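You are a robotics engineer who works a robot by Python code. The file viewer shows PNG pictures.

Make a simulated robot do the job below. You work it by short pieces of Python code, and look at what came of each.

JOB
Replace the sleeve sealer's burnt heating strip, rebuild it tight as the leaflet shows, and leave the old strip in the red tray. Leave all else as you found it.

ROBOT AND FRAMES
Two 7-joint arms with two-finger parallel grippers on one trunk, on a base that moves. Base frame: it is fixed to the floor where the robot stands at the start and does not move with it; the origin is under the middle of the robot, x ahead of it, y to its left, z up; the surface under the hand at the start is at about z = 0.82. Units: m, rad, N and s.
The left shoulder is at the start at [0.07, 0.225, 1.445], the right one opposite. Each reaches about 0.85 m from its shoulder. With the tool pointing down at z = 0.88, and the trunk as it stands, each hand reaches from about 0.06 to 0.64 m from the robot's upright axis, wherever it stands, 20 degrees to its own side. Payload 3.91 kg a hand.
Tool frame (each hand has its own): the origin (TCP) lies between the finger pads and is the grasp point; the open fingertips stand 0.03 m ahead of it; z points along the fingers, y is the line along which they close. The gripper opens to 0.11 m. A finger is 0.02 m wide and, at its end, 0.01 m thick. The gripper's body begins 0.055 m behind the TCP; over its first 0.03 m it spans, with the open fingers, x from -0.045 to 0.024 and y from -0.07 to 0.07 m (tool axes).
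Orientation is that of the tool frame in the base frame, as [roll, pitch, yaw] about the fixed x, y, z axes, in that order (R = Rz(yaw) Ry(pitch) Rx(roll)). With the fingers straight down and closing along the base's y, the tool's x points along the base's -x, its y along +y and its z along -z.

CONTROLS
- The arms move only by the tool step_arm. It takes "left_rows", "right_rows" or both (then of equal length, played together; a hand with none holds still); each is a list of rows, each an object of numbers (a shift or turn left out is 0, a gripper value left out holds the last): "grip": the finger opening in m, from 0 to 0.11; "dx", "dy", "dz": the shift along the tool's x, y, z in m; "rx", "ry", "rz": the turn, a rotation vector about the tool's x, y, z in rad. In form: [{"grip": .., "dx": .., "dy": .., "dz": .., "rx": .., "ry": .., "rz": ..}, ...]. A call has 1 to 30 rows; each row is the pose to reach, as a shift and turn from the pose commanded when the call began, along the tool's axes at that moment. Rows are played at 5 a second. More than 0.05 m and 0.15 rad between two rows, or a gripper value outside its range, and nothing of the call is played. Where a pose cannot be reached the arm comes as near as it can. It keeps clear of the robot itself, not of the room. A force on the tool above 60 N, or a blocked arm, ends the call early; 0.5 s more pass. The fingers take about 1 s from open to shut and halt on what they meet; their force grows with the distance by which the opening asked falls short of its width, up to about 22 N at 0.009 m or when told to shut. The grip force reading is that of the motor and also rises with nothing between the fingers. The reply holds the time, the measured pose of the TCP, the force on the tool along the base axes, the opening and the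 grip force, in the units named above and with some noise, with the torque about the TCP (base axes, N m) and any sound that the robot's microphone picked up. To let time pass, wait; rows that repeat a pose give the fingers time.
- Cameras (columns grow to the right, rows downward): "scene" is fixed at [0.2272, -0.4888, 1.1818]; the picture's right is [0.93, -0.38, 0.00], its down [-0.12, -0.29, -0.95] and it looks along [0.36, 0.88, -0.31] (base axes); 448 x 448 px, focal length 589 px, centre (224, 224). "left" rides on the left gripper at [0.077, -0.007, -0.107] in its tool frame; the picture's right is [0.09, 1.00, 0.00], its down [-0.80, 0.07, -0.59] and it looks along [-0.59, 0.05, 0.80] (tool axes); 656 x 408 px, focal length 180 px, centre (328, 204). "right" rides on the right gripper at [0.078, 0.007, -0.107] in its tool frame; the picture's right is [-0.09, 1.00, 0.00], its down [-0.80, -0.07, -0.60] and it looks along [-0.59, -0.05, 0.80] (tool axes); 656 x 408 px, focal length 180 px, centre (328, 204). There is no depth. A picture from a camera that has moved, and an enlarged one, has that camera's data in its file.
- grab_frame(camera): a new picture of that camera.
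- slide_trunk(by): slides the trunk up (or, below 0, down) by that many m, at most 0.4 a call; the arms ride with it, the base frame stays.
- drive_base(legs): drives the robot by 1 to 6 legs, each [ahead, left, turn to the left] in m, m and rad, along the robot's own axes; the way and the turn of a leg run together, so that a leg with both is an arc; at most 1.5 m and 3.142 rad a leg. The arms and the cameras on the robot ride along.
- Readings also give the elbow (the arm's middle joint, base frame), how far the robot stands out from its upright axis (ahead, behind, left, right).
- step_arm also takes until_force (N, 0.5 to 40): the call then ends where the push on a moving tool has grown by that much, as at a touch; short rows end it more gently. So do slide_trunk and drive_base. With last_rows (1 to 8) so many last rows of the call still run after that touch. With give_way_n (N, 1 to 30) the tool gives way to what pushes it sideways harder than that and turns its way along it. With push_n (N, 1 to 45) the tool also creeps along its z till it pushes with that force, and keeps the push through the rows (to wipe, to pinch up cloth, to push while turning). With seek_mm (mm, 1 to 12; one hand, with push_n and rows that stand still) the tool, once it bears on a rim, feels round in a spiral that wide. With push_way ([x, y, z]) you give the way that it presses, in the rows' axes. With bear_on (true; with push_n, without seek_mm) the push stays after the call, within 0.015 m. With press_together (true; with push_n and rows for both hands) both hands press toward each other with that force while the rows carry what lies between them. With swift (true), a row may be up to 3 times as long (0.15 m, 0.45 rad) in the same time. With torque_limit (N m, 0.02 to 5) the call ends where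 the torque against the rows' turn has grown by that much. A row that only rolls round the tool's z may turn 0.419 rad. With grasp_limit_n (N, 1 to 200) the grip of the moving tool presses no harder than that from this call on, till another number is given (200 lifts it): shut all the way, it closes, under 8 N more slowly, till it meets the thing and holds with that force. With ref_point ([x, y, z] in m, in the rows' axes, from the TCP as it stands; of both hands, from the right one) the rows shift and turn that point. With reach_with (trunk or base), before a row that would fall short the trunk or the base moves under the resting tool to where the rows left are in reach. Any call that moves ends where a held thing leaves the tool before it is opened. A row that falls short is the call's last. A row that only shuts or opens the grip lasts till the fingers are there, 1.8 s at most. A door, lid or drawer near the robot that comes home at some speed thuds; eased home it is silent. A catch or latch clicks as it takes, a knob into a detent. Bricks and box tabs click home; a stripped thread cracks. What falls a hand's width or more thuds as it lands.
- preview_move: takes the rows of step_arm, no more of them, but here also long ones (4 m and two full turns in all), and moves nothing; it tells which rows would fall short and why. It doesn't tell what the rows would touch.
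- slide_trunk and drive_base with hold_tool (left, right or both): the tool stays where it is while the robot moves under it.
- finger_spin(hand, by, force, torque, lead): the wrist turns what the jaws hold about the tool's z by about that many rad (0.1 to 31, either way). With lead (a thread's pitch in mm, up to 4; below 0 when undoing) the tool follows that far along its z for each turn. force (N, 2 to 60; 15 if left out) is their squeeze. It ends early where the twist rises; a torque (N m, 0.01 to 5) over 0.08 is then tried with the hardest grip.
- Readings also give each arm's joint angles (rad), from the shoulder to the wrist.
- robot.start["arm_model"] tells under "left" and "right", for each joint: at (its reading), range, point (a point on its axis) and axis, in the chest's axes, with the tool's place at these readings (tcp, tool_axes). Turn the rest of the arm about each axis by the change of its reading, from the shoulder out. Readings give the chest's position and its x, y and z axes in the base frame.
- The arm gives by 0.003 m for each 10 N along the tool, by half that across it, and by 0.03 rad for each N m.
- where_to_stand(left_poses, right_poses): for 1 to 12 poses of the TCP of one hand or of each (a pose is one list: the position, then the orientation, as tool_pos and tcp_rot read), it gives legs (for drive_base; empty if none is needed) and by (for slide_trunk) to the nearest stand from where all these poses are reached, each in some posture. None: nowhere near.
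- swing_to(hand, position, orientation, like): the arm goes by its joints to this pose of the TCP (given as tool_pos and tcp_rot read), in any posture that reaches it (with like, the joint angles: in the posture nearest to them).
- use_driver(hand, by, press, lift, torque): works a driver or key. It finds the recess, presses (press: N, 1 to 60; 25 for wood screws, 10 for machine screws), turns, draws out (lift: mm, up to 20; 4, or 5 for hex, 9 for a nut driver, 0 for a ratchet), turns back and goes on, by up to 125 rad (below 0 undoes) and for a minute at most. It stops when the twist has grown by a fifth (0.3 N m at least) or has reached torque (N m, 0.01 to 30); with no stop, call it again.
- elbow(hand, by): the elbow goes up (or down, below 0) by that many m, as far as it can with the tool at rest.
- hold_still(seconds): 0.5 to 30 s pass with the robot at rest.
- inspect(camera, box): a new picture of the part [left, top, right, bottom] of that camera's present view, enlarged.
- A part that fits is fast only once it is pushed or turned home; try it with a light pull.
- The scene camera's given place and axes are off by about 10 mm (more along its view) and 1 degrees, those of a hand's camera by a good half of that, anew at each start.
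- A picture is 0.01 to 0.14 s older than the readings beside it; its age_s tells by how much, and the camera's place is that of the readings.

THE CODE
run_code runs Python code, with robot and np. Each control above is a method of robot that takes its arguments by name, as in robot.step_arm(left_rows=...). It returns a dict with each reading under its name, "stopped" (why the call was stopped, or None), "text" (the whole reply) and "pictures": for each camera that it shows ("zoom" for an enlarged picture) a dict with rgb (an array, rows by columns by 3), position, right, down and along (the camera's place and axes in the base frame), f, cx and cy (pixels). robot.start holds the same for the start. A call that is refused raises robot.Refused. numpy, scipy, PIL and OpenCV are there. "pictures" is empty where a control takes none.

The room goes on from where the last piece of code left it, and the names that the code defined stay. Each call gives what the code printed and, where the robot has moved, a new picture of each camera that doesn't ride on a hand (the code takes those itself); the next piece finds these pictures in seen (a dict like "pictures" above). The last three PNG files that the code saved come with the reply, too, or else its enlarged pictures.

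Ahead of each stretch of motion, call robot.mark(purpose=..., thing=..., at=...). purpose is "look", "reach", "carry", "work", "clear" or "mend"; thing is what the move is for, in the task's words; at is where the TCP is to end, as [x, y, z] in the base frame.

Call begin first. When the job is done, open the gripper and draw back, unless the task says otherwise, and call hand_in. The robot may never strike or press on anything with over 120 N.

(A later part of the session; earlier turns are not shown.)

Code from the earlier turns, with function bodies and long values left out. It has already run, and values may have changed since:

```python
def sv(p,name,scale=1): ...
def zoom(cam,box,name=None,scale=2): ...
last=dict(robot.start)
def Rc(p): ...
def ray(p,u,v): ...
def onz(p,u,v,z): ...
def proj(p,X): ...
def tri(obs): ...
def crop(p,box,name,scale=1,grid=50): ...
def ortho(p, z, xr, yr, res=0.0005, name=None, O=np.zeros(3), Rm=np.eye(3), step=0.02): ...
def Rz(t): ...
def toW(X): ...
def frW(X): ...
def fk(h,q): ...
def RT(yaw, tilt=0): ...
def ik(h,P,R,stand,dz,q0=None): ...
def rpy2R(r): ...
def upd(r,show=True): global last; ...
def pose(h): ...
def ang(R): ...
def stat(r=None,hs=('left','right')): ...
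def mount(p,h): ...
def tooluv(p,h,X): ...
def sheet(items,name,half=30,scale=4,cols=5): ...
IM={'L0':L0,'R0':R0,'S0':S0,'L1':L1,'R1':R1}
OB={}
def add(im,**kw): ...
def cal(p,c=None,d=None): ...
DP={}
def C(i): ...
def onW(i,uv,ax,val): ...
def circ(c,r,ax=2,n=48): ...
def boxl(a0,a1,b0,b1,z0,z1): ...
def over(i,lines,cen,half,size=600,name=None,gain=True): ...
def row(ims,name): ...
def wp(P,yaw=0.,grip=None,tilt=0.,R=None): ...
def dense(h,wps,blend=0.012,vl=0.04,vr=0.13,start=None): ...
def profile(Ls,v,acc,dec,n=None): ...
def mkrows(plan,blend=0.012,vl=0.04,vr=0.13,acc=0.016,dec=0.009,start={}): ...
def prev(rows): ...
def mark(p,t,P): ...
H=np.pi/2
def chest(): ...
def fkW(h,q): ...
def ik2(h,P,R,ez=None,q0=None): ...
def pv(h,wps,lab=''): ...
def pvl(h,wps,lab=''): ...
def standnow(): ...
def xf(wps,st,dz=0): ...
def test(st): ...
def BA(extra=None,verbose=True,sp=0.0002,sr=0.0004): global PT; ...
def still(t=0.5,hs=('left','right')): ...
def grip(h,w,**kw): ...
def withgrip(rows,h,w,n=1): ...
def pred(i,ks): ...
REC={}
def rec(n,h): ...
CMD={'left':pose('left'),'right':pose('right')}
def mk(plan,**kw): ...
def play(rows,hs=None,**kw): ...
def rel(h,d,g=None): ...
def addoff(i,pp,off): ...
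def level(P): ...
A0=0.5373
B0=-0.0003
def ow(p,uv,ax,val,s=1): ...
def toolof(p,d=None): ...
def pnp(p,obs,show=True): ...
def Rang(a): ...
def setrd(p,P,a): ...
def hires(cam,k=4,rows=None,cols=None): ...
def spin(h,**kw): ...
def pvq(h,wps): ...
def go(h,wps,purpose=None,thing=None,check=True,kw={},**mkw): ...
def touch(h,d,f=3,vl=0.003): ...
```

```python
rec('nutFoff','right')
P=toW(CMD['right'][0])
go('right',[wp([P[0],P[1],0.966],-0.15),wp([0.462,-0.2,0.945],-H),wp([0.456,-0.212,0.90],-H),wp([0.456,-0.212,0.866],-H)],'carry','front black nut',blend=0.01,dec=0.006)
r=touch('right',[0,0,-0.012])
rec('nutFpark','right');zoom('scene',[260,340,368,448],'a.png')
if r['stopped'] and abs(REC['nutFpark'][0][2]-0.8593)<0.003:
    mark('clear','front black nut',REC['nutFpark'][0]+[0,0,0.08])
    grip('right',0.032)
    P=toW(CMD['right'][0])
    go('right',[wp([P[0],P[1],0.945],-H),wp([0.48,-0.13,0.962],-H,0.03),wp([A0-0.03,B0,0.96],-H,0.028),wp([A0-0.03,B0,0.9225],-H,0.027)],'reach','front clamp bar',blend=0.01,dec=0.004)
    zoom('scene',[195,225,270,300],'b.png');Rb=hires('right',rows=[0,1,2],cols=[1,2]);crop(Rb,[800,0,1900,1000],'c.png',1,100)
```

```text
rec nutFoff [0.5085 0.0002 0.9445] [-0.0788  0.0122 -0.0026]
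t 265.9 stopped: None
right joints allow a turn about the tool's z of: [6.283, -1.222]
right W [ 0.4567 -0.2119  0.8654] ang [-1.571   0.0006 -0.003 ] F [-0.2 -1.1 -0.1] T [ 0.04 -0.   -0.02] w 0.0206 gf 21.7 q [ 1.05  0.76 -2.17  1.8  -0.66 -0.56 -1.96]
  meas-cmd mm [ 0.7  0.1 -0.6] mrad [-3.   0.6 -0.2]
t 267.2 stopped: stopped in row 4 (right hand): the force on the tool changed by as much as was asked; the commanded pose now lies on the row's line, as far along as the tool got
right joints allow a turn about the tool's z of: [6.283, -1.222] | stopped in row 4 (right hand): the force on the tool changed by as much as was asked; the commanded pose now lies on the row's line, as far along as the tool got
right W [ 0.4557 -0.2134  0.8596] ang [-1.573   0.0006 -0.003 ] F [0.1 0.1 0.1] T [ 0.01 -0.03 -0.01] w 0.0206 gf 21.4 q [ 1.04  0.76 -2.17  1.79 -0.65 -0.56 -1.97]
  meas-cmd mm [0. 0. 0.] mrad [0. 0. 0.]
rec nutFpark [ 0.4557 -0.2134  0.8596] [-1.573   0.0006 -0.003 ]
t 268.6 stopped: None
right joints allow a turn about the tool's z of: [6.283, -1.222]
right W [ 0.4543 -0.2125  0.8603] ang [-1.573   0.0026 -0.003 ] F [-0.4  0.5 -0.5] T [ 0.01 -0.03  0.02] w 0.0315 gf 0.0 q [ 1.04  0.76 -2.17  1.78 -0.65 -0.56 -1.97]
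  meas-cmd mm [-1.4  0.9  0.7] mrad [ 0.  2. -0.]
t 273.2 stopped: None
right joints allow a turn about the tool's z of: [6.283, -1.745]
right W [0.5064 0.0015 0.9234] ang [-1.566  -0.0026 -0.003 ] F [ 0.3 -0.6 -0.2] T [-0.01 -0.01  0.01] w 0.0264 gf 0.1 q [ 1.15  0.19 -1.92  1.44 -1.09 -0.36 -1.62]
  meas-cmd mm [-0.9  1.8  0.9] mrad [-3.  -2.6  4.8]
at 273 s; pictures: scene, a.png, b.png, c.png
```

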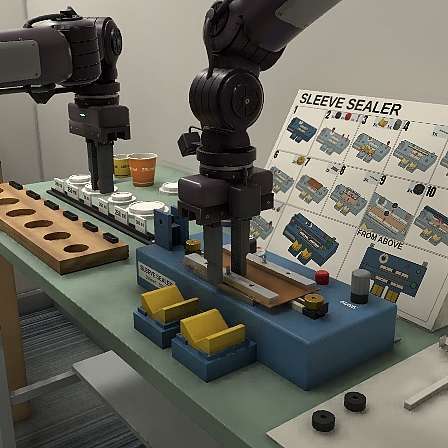

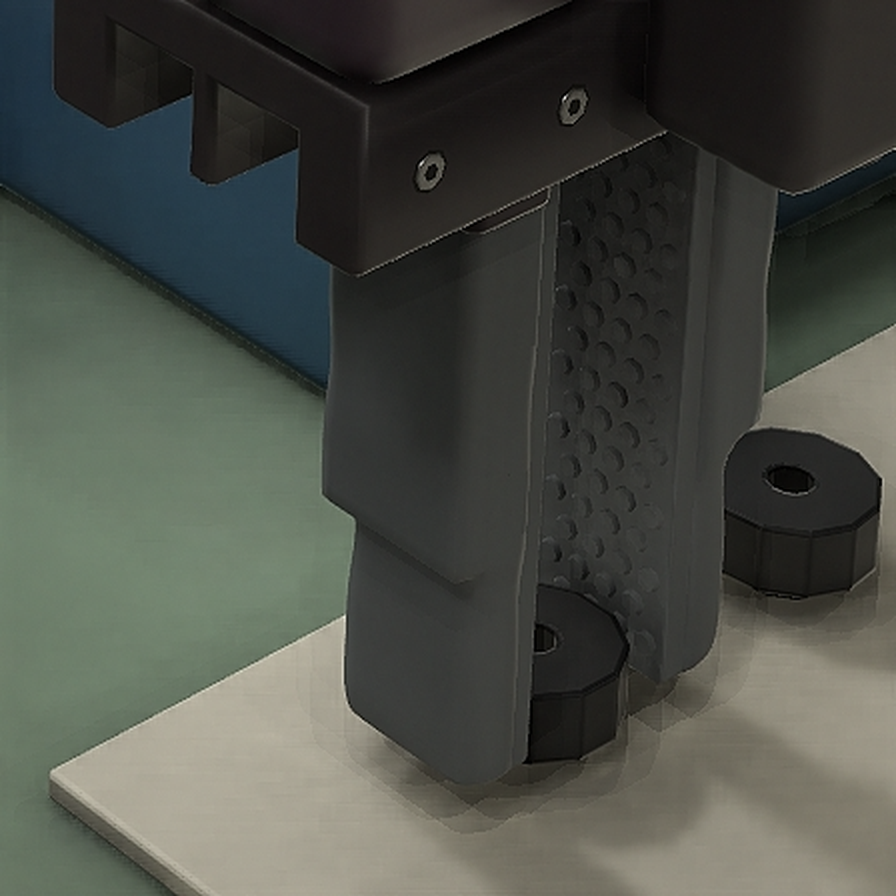

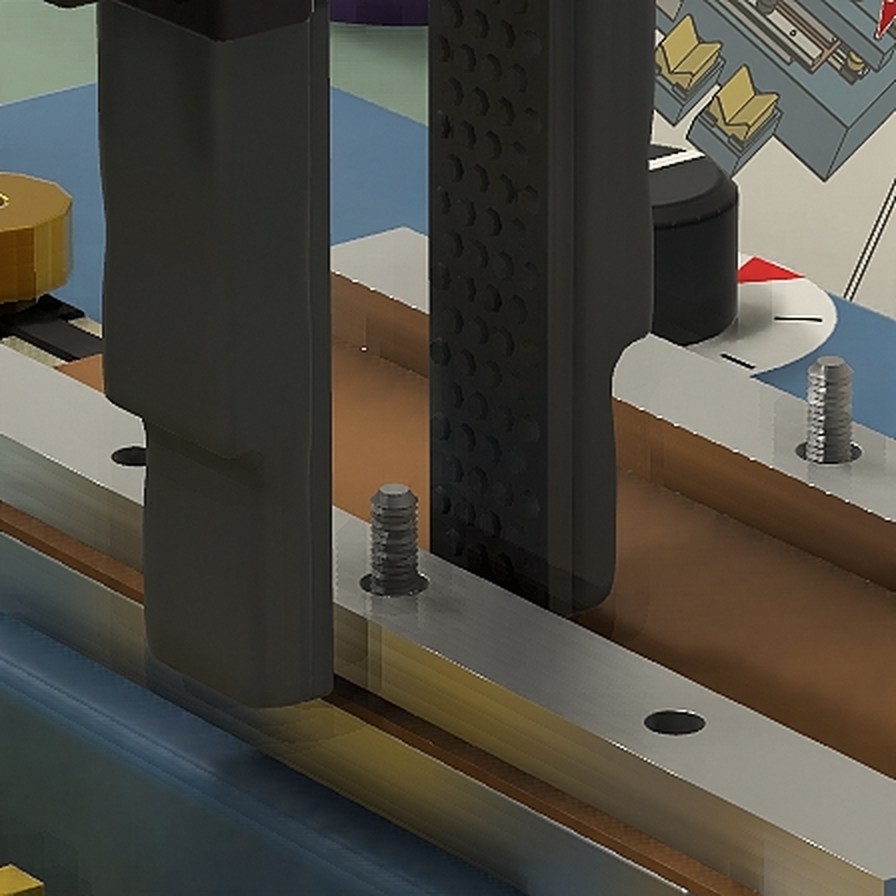

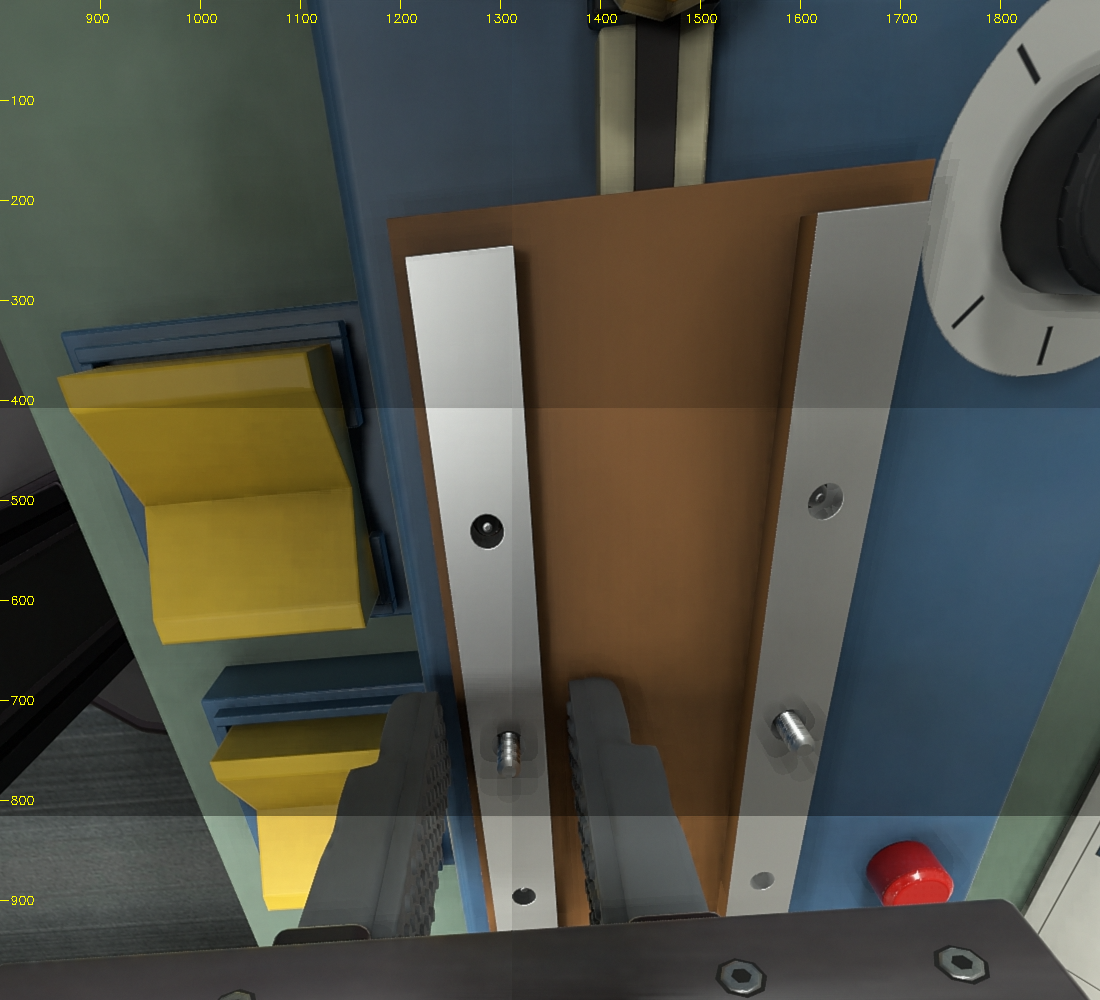

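```python
mark('work','front clamp bar',[A0-0.03,B0,0.947])
play({'right_rows':[dict(dz=0.001,grip=0.021),dict(dz=0.001,grip=0.0)]})
still(0.5,['right']);rec('barF','right');RbarF=hires('right',rows=[0,1,2],cols=[1,2])
r=play(mk({'right':[rel('right',[0,0,0.026])]},vl=0.005,acc=0.003,dec=0.004),until_force=10)
zoom('scene',[175,215,295,335],'b.png');Rb=hires('right',rows=[0,1,2],cols=[1,2]);row([RbarF['rgb'][100:1000,1000:1650],Rb['rgb'][100:1000,1000:1650]],'c.png')
```

```text
t 274.1 stopped: None
right joints allow a turn about the tool's z of: [6.283, -1.745]
right W [0.5054 0.002  0.9223] ang [-1.567  -0.0056  0.001 ] F [ 0.4  0.4 -0.3] T [ 0.04 -0.   -0.02] w 0.0156 gf 22.1 q [ 1.15  0.19 -1.92  1.44 -1.08 -0.36 -1.62]
  meas-cmd mm [-1.9  2.3  0.8] mrad [ 1.  -5.6  3.8]
t 274.6 stopped: None
right W [0.5055 0.0022 0.9224] ang [-1.567  -0.0056  0.001 ] F [-0.2 -0.4  0.8] T [-0.04  0.01  0.01] w 0.0156 gf 21.9 q [ 1.15  0.19 -1.92  1.44 -1.08 -0.36 -1.62]
rec barF [0.5055 0.0022 0.9224] [-1.567  -0.0056  0.001 ]
t 276.4 stopped: None
right joints allow a turn about the tool's z of: [4.887, -1.92]
right W [0.5057 0.0029 0.9493] ang [-1.567  -0.0056  0.001 ] F [-0.5  0.4 -0.6] T [-0.    0.03  0.02] w 0.0156 gf 22.0 q [ 1.19  0.21 -1.89  1.52 -1.14 -0.36 -1.57]
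  meas-cmd mm [-1.6  3.2  1.8] mrad [ 1.  -5.6  3.8]
at 276 s; pictures: scene, b.png, c.png
```

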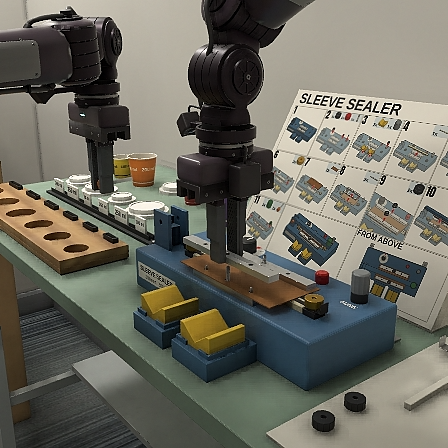

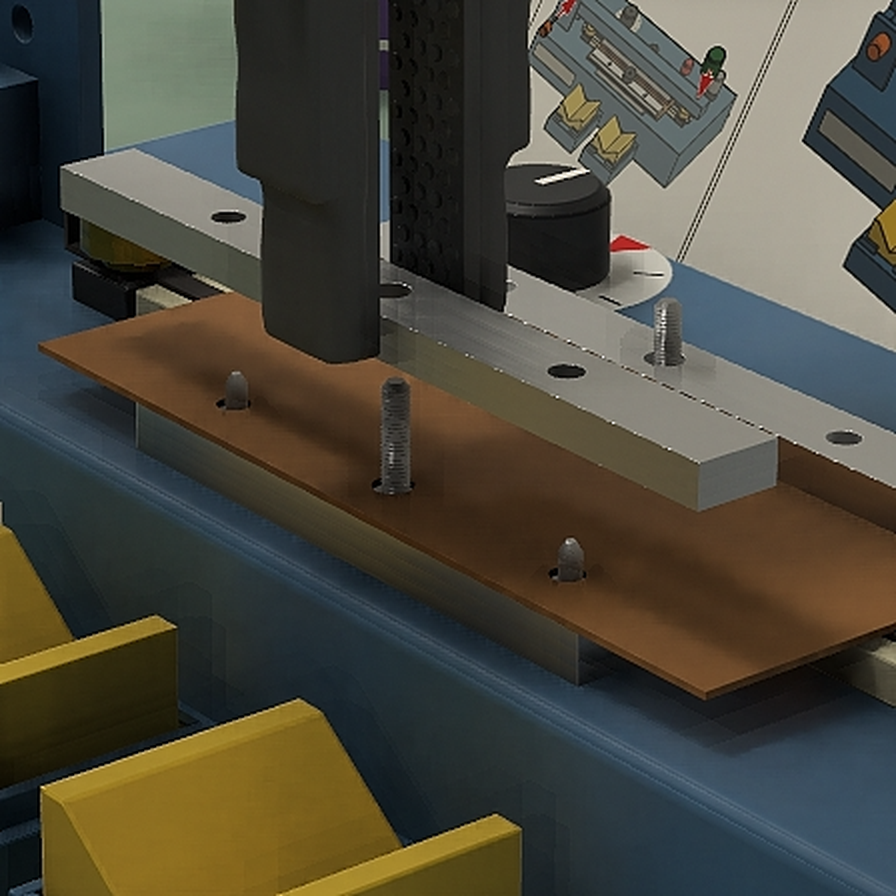

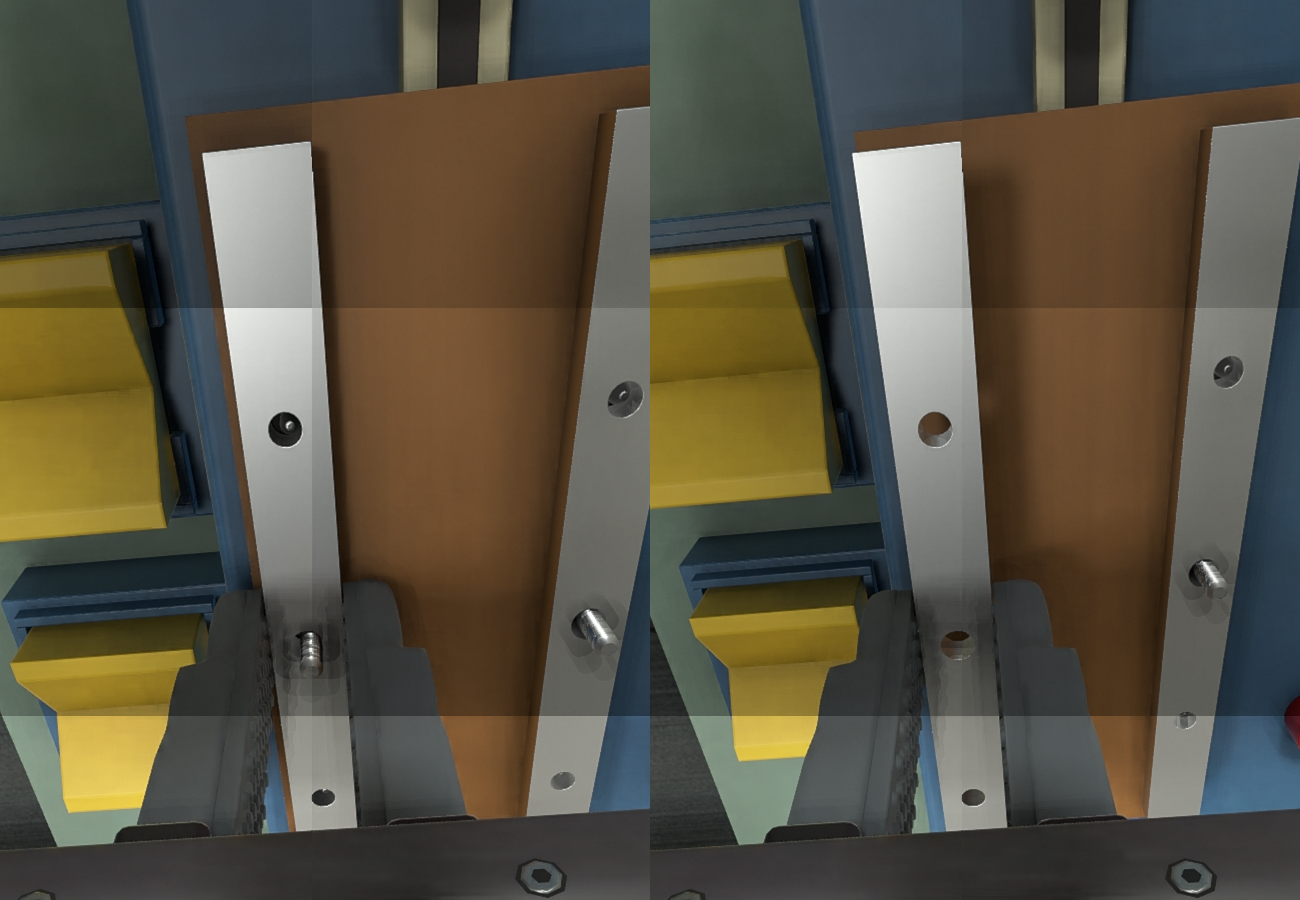

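```python
go('right',[wp([0.50,-0.08,0.958],-H),wp([0.472,-0.30,0.935],-H),wp([0.472,-0.33,0.885],-H),wp([0.472,-0.33,0.861],-H)],'carry','front clamp bar',blend=0.012,dec=0.006)
r=touch('right',[0,0,-0.012])
rec('barFpark','right');zoom('scene',[320,330,448,448],'a.png')
if r['stopped'] and abs(REC['barFpark'][0][2]-0.8544)<0.003:
    mark('clear','front clamp bar',REC['barFpark'][0]+[0,0,0.06])
    grip('right',0.028)
    P=toW(CMD['right'][0])
    go('right',[wp([P[0],P[1],0.90],-H),wp([0.51,-0.22,0.96],-H),wp([A0+0.03,B0,0.965],-H),wp([A0+0.03,B0,0.922],-H,0.027)],'reach','rear clamp bar',blend=0.01,dec=0.004)
    zoom('scene',[215,215,300,300],'b.png');Rb=hires('right',rows=[0,1,2],cols=[1,2]);crop(Rb,[800,0,1900,1000],'c.png',1,100)
```

```text
t 280.1 stopped: None
right joints allow a turn about the tool's z of: [5.585, -0.698]
right W [ 0.4709 -0.3278  0.8616] ang [-1.567  -0.0056  0.003 ] F [-0.6  0.2 -0.9] T [ 0.01  0.02 -0.01] w 0.0156 gf 22.0 q [ 0.97  1.12 -2.14  1.81 -0.48 -0.46 -2.36]
  meas-cmd mm [-1.1  2.2  0.6] mrad [ 3.  -5.6  3.8]
t 281.6 stopped: stopped in row 5 (right hand): the force on the tool changed by as much as was asked; the commanded pose now lies on the row's line, as far along as the tool got
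right joints allow a turn about the tool's z of: [5.585, -0.698] | stopped in row 5 (right hand): the force on the tool changed by as much as was asked; the commanded pose now lies on the row's line, as far along as the tool got
right W [ 0.472  -0.3274  0.8546] ang [-1.567  -0.0056  0.003 ] F [ 0.3 -0.1 -0.8] T [ 0.02  0.01 -0.02] w 0.0156 gf 21.9 q [ 0.96  1.1  -2.14  1.78 -0.47 -0.46 -2.36]
  meas-cmd mm [0. 0. 0.] mrad [0. 0. 0.]
rec barFpark [ 0.472  -0.3274  0.8546] [-1.567  -0.0056  0.003 ]
t 282.4 stopped: None
right joints allow a turn about the tool's z of: [5.585, -0.698]
right W [ 0.4714 -0.3275  0.8551] ang [-1.567  -0.0046  0.003 ] F [ 0.5 -0.2 -0.1] T [-0.01 -0.02  0.  ] w 0.0276 gf 0.0 q [ 0.96  1.1  -2.14  1.78 -0.47 -0.46 -2.36]
  meas-cmd mm [-0.5 -0.1  0.5] mrad [-0.  1.  0.]
t 286.8 stopped: None
right joints allow a turn about the tool's z of: [6.283, -1.571]
right W [ 0.5679 -0.0002  0.9231] ang [-1.577  -0.0004 -0.005 ] F [ 0.6  0.6 -0.5] T [ 0.   -0.02 -0.03] w 0.0276 gf 0.1 q [ 1.14  0.21 -1.84  1.27 -1.1  -0.3  -1.79]
  meas-cmd mm [0.6 0.1 1.1] mrad [-5.  -0.4 -6.2]
at 287 s; pictures: scene, a.png, b.png, c.png
```

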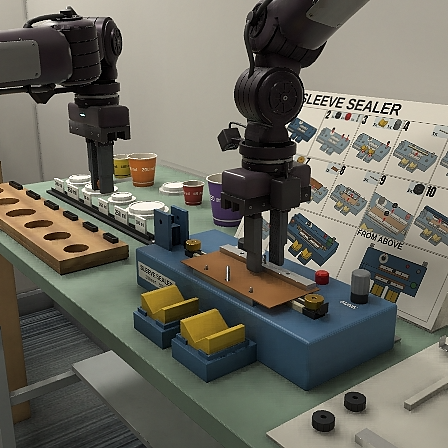

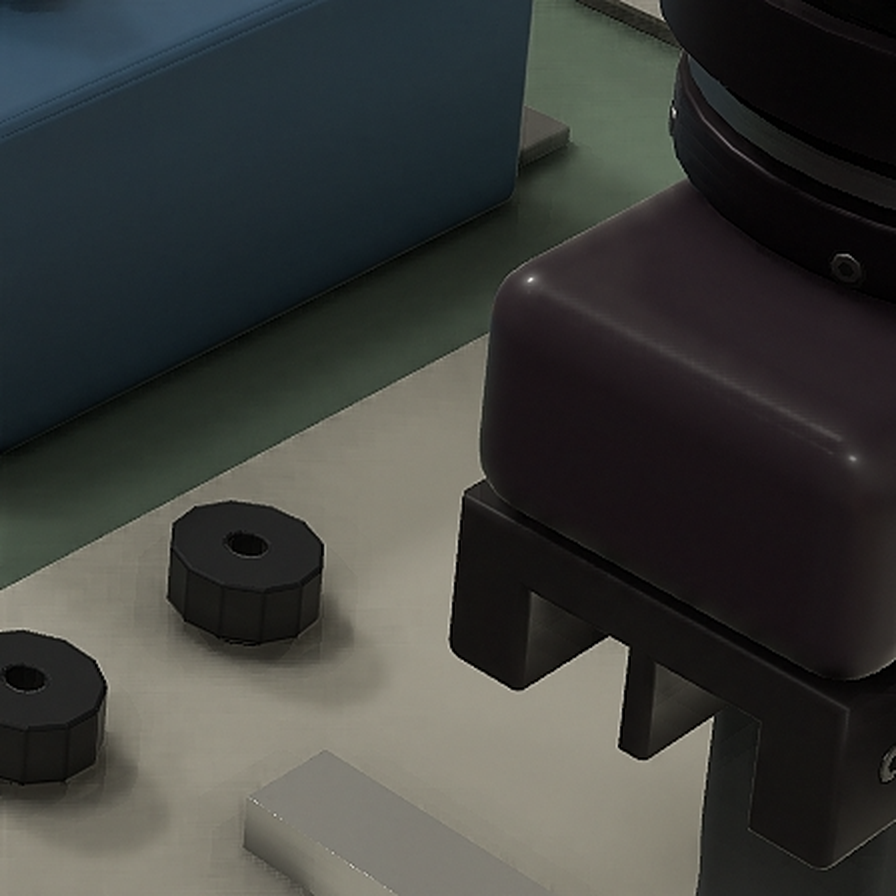

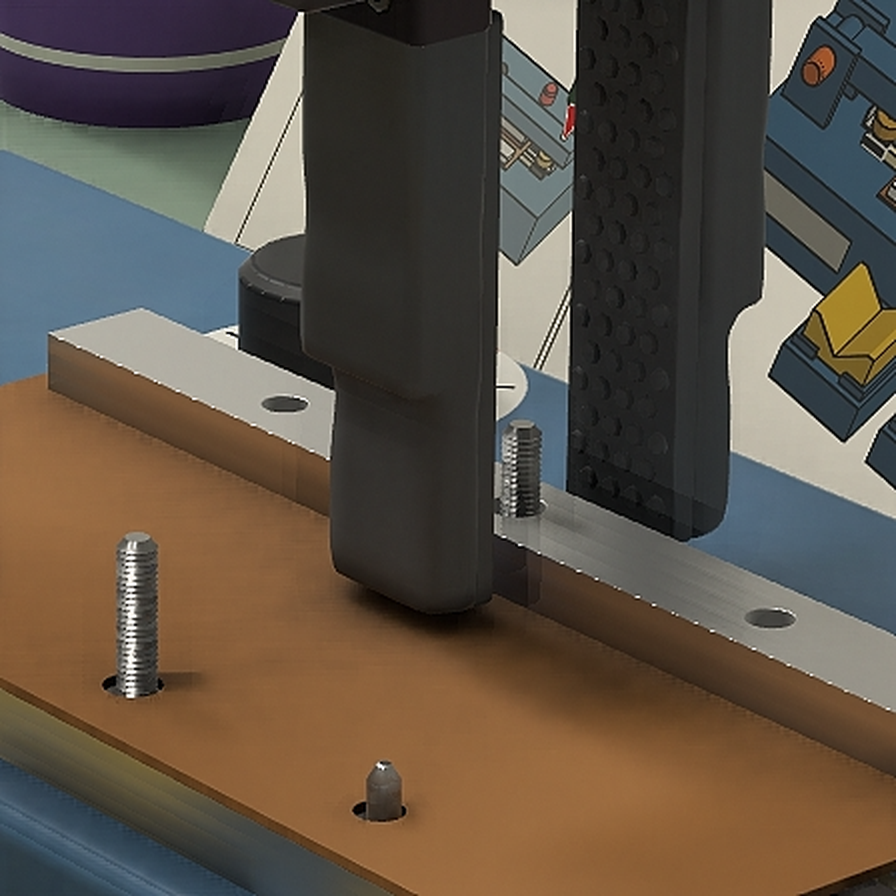

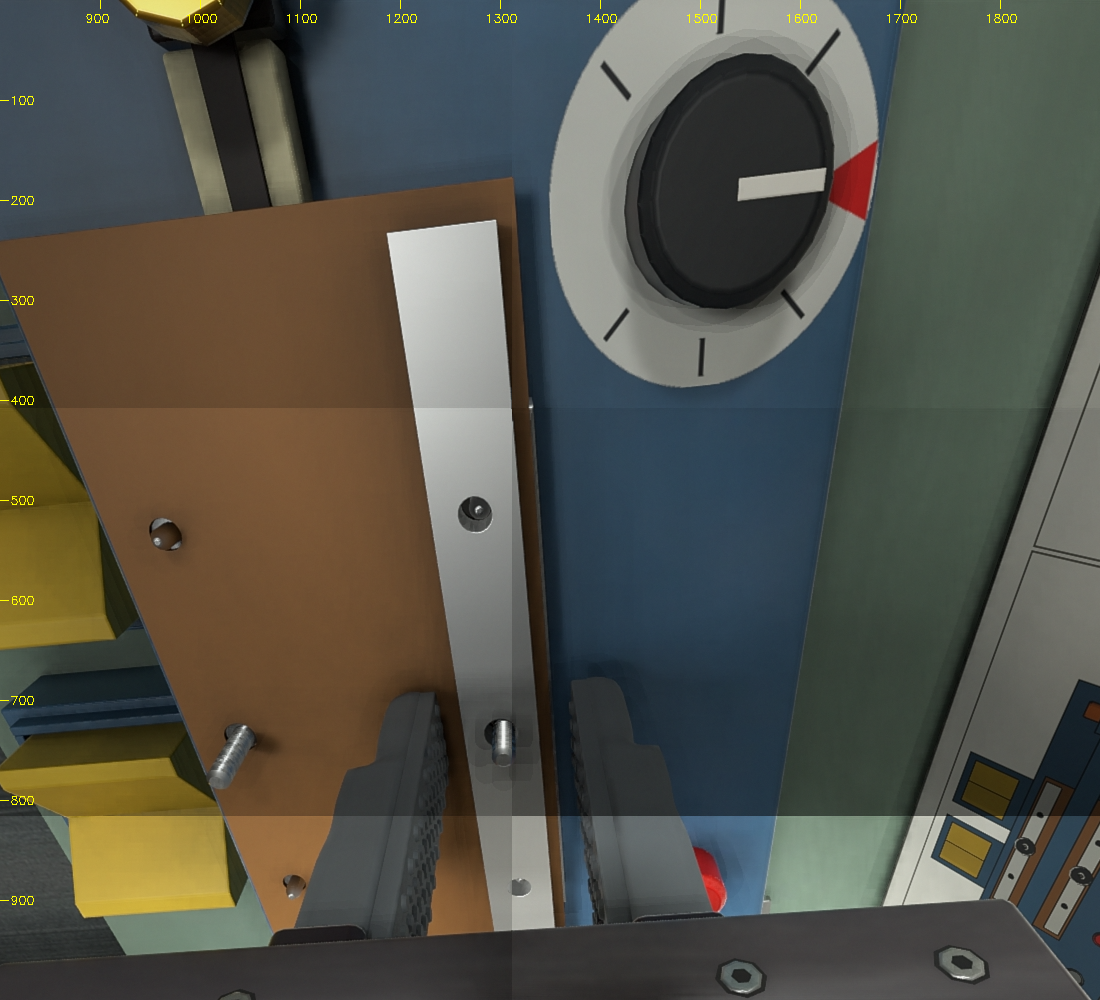

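```python
mark('work','rear clamp bar',[A0+0.03,B0,0.947])
play({'right_rows':[dict(dz=0.0005,grip=0.021),dict(dz=0.0005,grip=0.0)]})
rec('barB','right');RbarB=hires('right',rows=[0,1,2],cols=[1,2])
r=play(mk({'right':[rel('right',[0,0,0.026])]},vl=0.005,acc=0.003,dec=0.004),until_force=10)
assert not r['stopped'] and 0.014<last['right_grip_width']<0.017
zoom('scene',[175,205,335,335],'b.png')
go('right',[wp([0.548,-0.07,0.96],-H),wp([0.513,-0.30,0.94],-H),wp([0.512,-0.33,0.885],-H),wp([0.512,-0.33,0.861],-H)],'carry','rear clamp bar',blend=0.012,dec=0.006)
r=touch('right',[0,0,-0.012])
rec('barBpark','right')
Sc=hires('scene',rows=[1,2,3],cols=[1,2,3]);IM['Sc']=Sc;Lc=hires('left',rows=[0,1,2],cols=[0,1]);IM['Lc']=Lc
crop(Sc,[650,900,1400,1400],'a.png',1.8,50);crop(Lc,[0,450,1150,1000],'c.png',1.2,50)
```

```text
t 288.2 stopped: None
right joints allow a turn about the tool's z of: [6.283, -1.571]
right W [ 0.5691 -0.0014  0.9212] ang [-1.573   0.0046 -0.006 ] F [-0.6  0.3 -0.8] T [ 0.02 -0.01  0.03] w 0.0157 gf 22.3 q [ 1.14  0.2  -1.84  1.26 -1.1  -0.29 -1.8 ]
  meas-cmd mm [ 1.7 -1.1 -0.3] mrad [-6.   4.6 -2.2]
rec barB [ 0.5691 -0.0014  0.9212] [-1.573   0.0046 -0.006 ]
t 289.9 stopped: None
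right joints allow a turn about the tool's z of: [5.061, -1.745]
right W [ 0.5681 -0.0024  0.9477] ang [-1.573   0.0046 -0.006 ] F [0.1 0.3 0.5] T [-0.03 -0.03 -0.03] w 0.0157 gf 21.6 q [ 1.18  0.23 -1.82  1.34 -1.16 -0.3  -1.75]
  meas-cmd mm [ 0.8 -2.1  0.2] mrad [-6.   4.6 -2.2]
t 293.8 stopped: None
right joints allow a turn about the tool's z of: [5.585, -0.873]
right W [ 0.5118 -0.3311  0.8616] ang [-1.574   0.0046 -0.006 ] F [-0.4  0.5  0.5] T [-0.03 -0.01 -0.01] w 0.0157 gf 22.2 q [ 0.98  1.09 -2.06  1.71 -0.57 -0.38 -2.36]
  meas-cmd mm [-0.2 -1.1  0.6] mrad [-6.   4.6 -3.2]
t 295.4 stopped: stopped in row 5 (right hand): the force on the tool changed by as much as was asked; the commanded pose now lies on the row's line, as far along as the tool got
right joints allow a turn about the tool's z of: [6.283, -0.873] | stopped in row 5 (right hand): the force on the tool changed by as much as was asked; the commanded pose now lies on the row's line, as far along as the tool got
right W [ 0.5109 -0.3294  0.8554] ang [-1.574   0.0046 -0.006 ] F [-0.2  0.1 -0.4] T [ 0.    0.   -0.01] w 0.0157 gf 21.9 q [ 0.97  1.08 -2.06  1.69 -0.56 -0.38 -2.36]
  meas-cmd mm [0. 0. 0.] mrad [0. 0. 0.]
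rec barBpark [ 0.5109 -0.3294  0.8554] [-1.574   0.0046 -0.006 ]
at 295 s; pictures: scene, b.png, a.png, c.png
```

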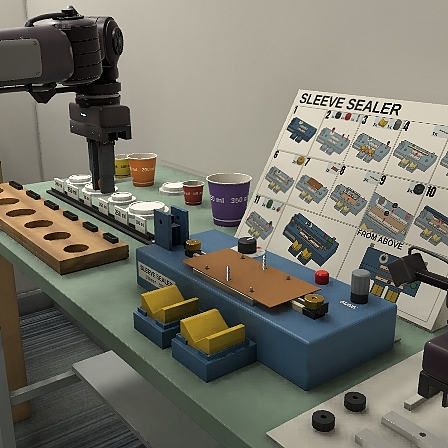

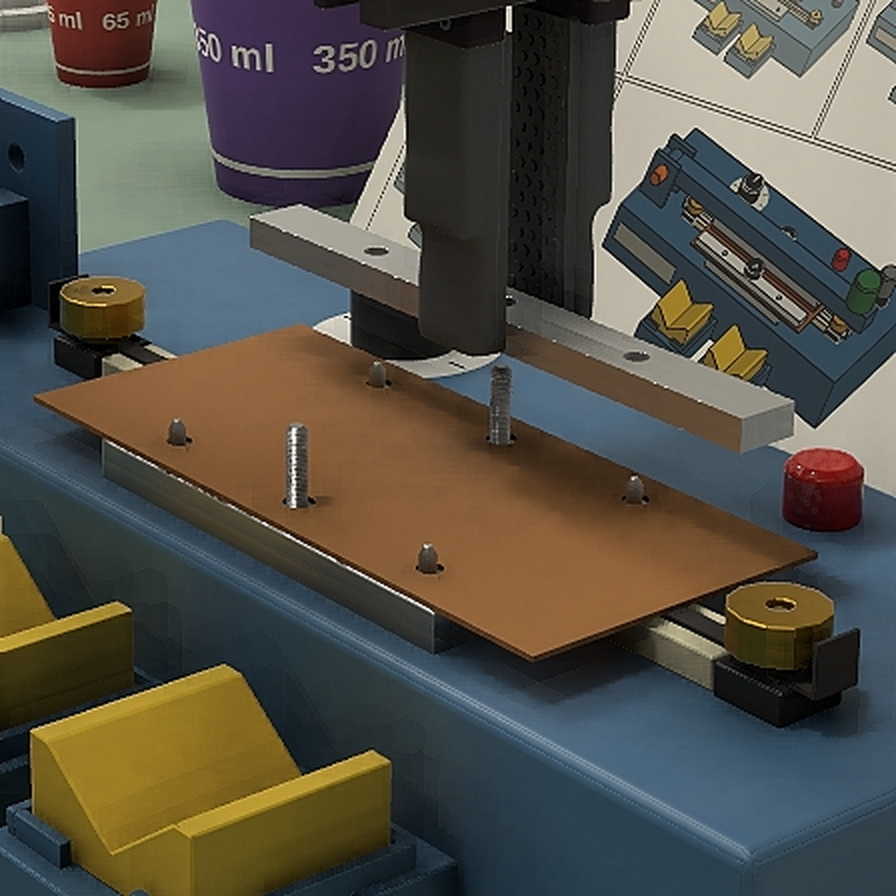

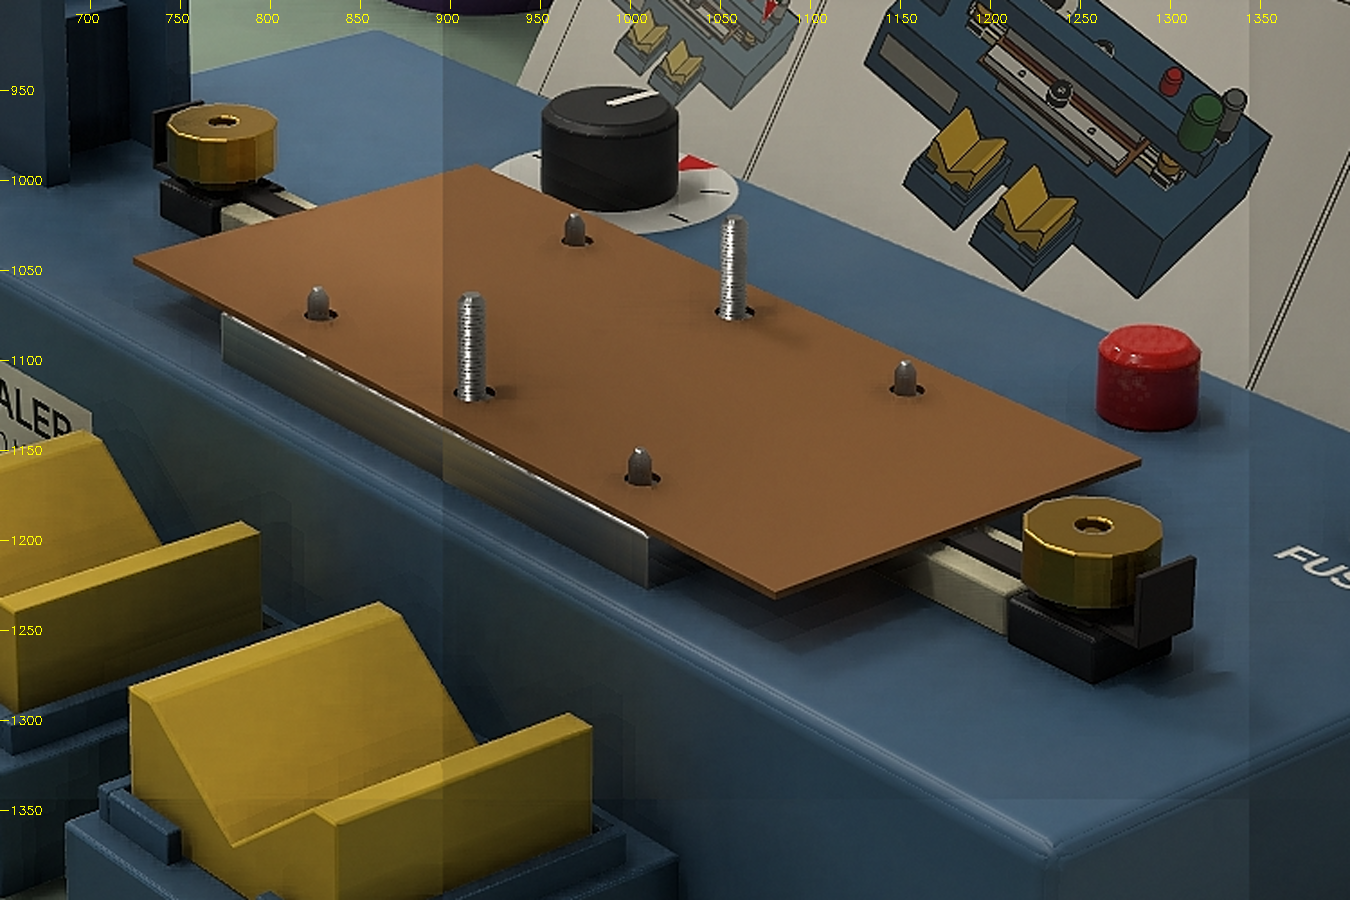

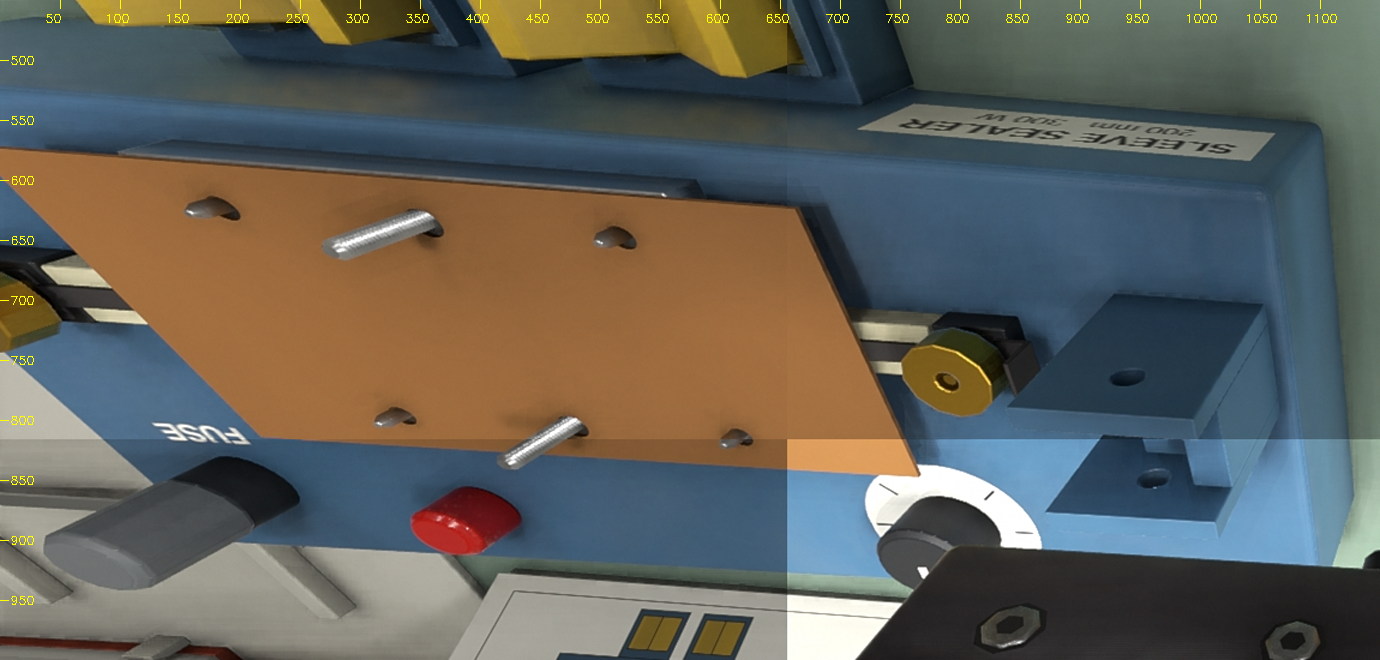

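```python
def s(x,y): return (650+x/1.8,900+y/1.8)
def l(x,y): return (x/1.2,450+y/1.2)
add('Lc',covFL=l(797,208),chkR=l(1007,405),chkL=l(1193,419),covBL=l(919,476),plFLb=l(694,179),studF=l(333,246),studB=l(508,461),brassL=l(947,381),pinFL=l(596,238),pinFR=l(186,209),pinBL=l(721,440),pinBR=l(375,420),holeC=l(1127,377))
add('Sc',covFL=s(133,260),covFR=s(776,594),covBL=s(477,164),covBR=s(1141,461),plFLb=s(222,359),studF=s(472,295),studB=s(735,218),brassL=s(223,121),brassR=s(1094,525),pinFL=s(318,287),pinFR=s(640,449),pinBL=s(574,213),pinBR=s(906,361))
DP['Lc']=pnp(Lc,[(k,OB[('Lc',k)]) for k in('covFL','chkR','chkL')])
for k in('covBL','plFLb','studF','studB','brassL','pinFL','pinFR','pinBL','pinBR'):
    X,e=tri([(C(i),*OB[(i,k)]) for i in('Lc','Sc')]);print(k,toW(X),e)
print('brassR',onW('Sc',s(1094,525),0,A0),'brassL',onW('Sc',s(223,121),0,A0))
print('plate',onW('Sc',s(222,359),2,0.88),onW('Sc',s(649,588),2,0.88))
print('tabR',onW('Sc',s(1138,574),0,A0-0.006),onW('Sc',s(1196,556),0,A0+0.006),onW('Sc',s(1138,648),0,A0-0.006),onW('Sc',s(1194,628),0,A0+0.006))
print('lamp',onW('Sc',s(1149,412),2,0.88),'covBR',onW('Sc',s(1141,461),2,0.89),onW('Sc',s(776,594),2,0.89))
```

```text
true [0.4801 0.2779 0.9837] [-0.0063  0.0044  0.002 ] true-reading mm [-0.8  0.6  1.9] rms px 1.02
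covBL [0.5789 0.0892 0.8901] [0.2, 0.2]
plFLb [0.4954 0.0585 0.8799] [0.3, 0.3]
studF [ 0.5059 -0.0016  0.9087] [0.7, 0.7]
studB [ 0.5665 -0.0011  0.9086] [0.5, 0.5]
brassL [0.5369 0.1171 0.9004] [0.2, 0.2]
pinFL [0.5059 0.0434 0.8959] [0.8, 0.8]
pinFR [ 0.5056 -0.0469  0.8962] [0.5, 0.5]
pinBL [0.5657 0.0436 0.896 ] [0.9, 0.9]
pinBR [ 0.5657 -0.0468  0.8961] [0.6, 0.6]
brassR [ 0.5373 -0.119   0.9005] brassL [0.5373 0.1173 0.9005]
plate [0.4957 0.0585 0.88  ] [ 0.4959 -0.0615  0.88  ]
tabR [ 0.5313 -0.134   0.8996] [ 0.5433 -0.1348  0.8994] [ 0.5313 -0.1348  0.8875] [ 0.5433 -0.1352  0.8874]
lamp [ 0.6119 -0.0618  0.88  ] covBR [ 0.5785 -0.0907  0.89  ] [ 0.4966 -0.0909  0.89  ]
at 295 s; pictures: none, as the robot has not moved
```

```python
zl=zoom('left',[170,168,240,212]);zl['cam']='left';zs=zoom('scene',[170,222,220,272]);zs['cam']='scene';zs2=zoom('scene',[292,283,342,333]);zs2['cam']='scene'
print(zl['f'],zs['f'])
sv(zl,'a.png',2);sv(zs,'b.png',2);sv(zs2,'c.png',2)
```

```text
1669.0 5277.4
at 295 s; pictures: a.png, b.png, c.png
```

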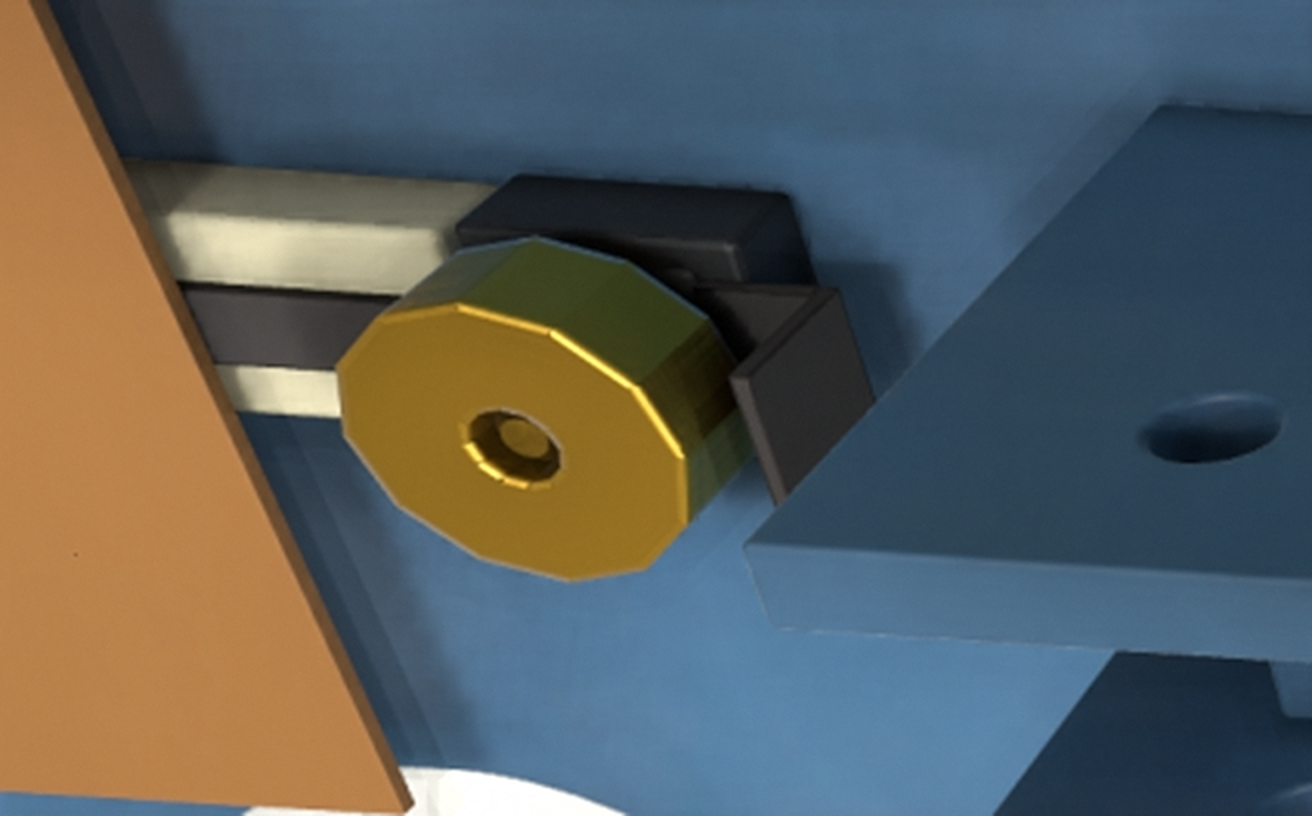

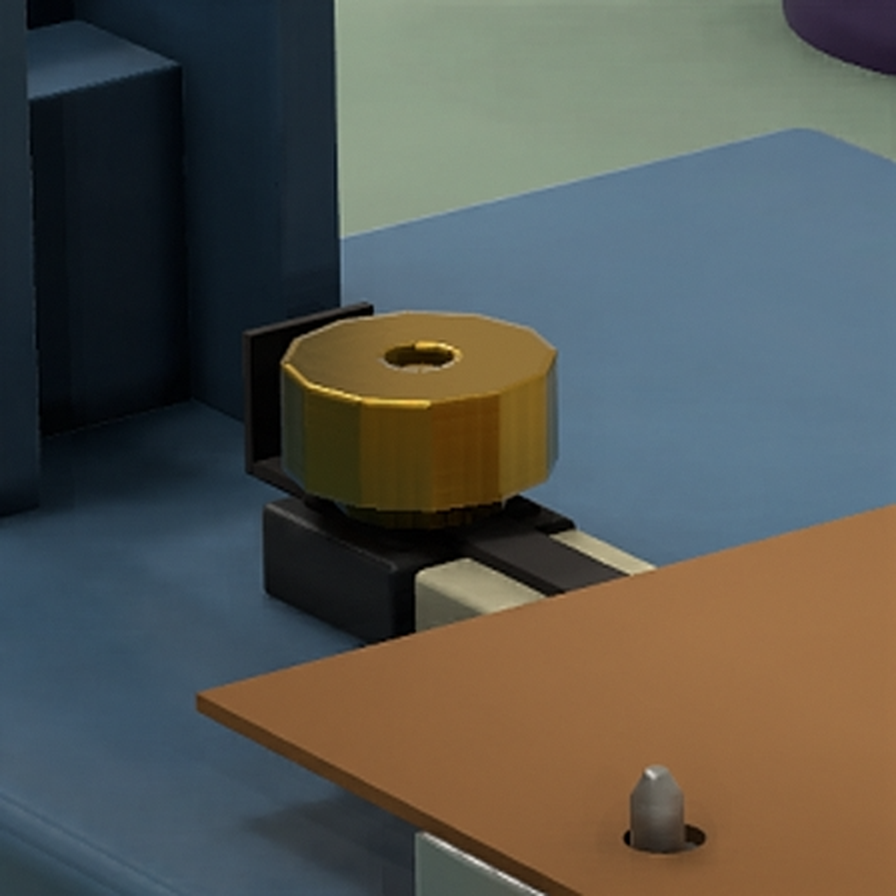

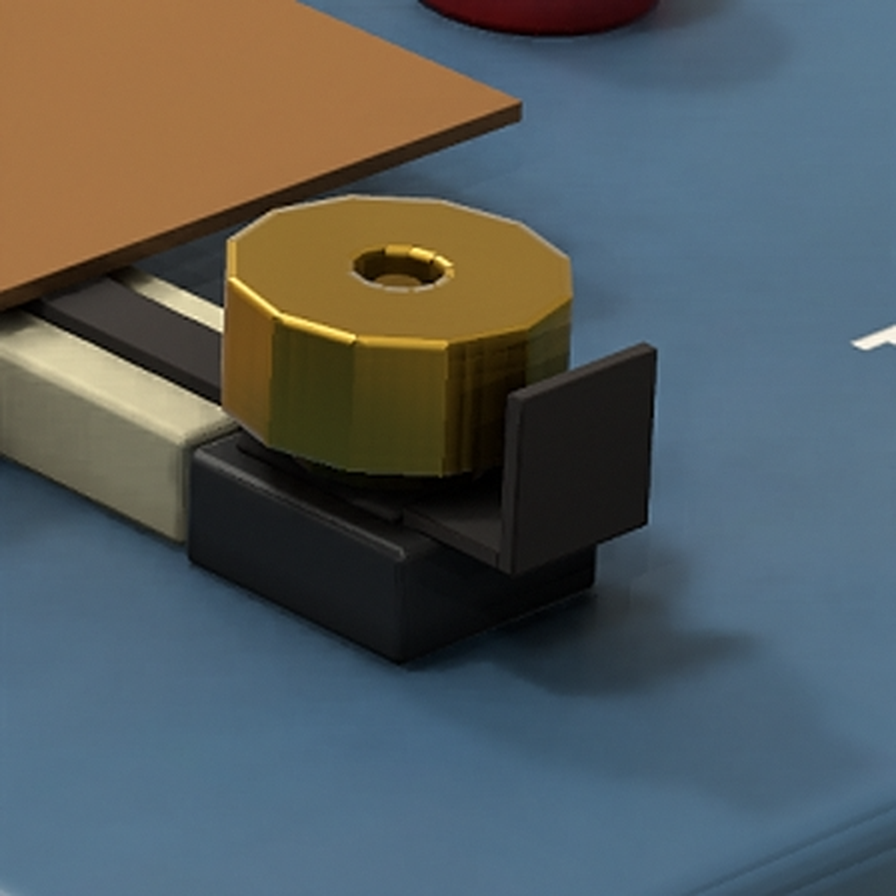

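```python
cl=cal(zl,None,DP['Lc']);cs=cal(zs);cs2=cal(zs2)
def t2(a,b): X,e=tri([(cl,a[0]/2,a[1]/2),(cs,b[0]/2,b[1]/2)]);return toW(X),e
print('nut top',*t2((513,448),(422,357)))
print('tab top front outer',*t2((748,378),(243,331)))
print('tab bottom front outer',*t2((838,290),(247,473)))
print('post bottom front outer',*t2((789,193),(264,594)))
print('post top front outer',*t2((736,244),(263,505)))
def on2(c,uv,ax,val):
    o,d=ray(c,uv[0]/2,uv[1]/2);o=toW(o);d=toW(d);return o+d*(val-o[ax])/d[ax]
for n,uv,a in(('nut',(403,267),A0),('tabtopF',(521,397),A0-.006),('tabtopB',(657,347),A0+.006),('tabbotF',(513,573),A0-.006),('posttop',(403,556),A0-.01),('postbot',(399,662),A0-.01),('nutedge',(224,330),A0),('nutedge',(571,310),A0)):
    print(n,on2(cs2,uv,0,a))
print('nut dia',347/2/5277.4*np.linalg.norm(frW([A0,-0.118,0.897])-cs2['position']))
```

```text
nut top [0.5372 0.117  0.9004] [0.1, 0.1]
tab top front outer [0.5312 0.1335 0.8992] [0.1, 0.1]
tab bottom front outer [0.5312 0.1334 0.8871] [0.1, 0.1]
post bottom front outer [0.5283 0.127  0.8793] [0.1, 0.1]
post top front outer [0.5284 0.1271 0.8868] [0.2, 0.2]
nut [ 0.5373 -0.119   0.9006]
tabtopF [ 0.5313 -0.1348  0.8994]
tabtopB [ 0.5433 -0.1349  0.8993]
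tabbotF [ 0.5313 -0.1349  0.8876]
posttop [ 0.5273 -0.1295  0.8878]
postbot [ 0.5273 -0.1296  0.8807]
nutedge [ 0.5373 -0.104   0.8906]
nutedge [ 0.5373 -0.133   0.9029]
nut dia 0.02215674128956332
at 295 s; pictures: none, as the robot has not moved
```

```python
mark('clear','rear clamp bar',REC['barBpark'][0]+[0,0,0.06])
grip('right',0.028)
P=toW(CMD['right'][0])
go('right',[wp([P[0],P[1],0.90],-H,0.028),wp([0.52,-0.24,0.955],-H,0.06),wp([A0,-0.075,0.962],-H,0.097),wp([A0,-0.075,0.9175],-H,0.095)],'reach','brown cover',blend=0.01,dec=0.004)
zoom('scene',[225,235,345,345],'b.png');Rb=hires('right',rows=[0,1,2],cols=[1,2]);crop(Rb,[700,0,1950,1000],'c.png',1,100)
```

```text
t 296.7 stopped: None
right joints allow a turn about the tool's z of: [6.283, -0.873]
right W [ 0.5108 -0.3297  0.8542] ang [-1.574   0.0066 -0.004 ] F [ 0.2 -0.6  0. ] T [-0.   -0.01  0.01] w 0.0276 gf 0.0 q [ 0.96  1.08 -2.06  1.69 -0.56 -0.37 -2.36]
  meas-cmd mm [-0.1 -0.3 -1.2] mrad [ 2.  2. -0.]
t 300.8 stopped: None
right joints allow a turn about the tool's z of: [6.283, -1.571]
right W [ 0.5373 -0.0766  0.9186] ang [-1.571   0.0006  0.004 ] F [ 0.  -0.3 -0.5] T [-0.    0.02  0.02] w 0.095 gf 0.1 q [ 1.09  0.46 -1.85  1.55 -1.05 -0.42 -1.81]
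  meas-cmd mm [-0.  -1.6  1.1] mrad [ 4.   0.6 -0.2]
at 301 s; pictures: scene, b.png, c.png
```

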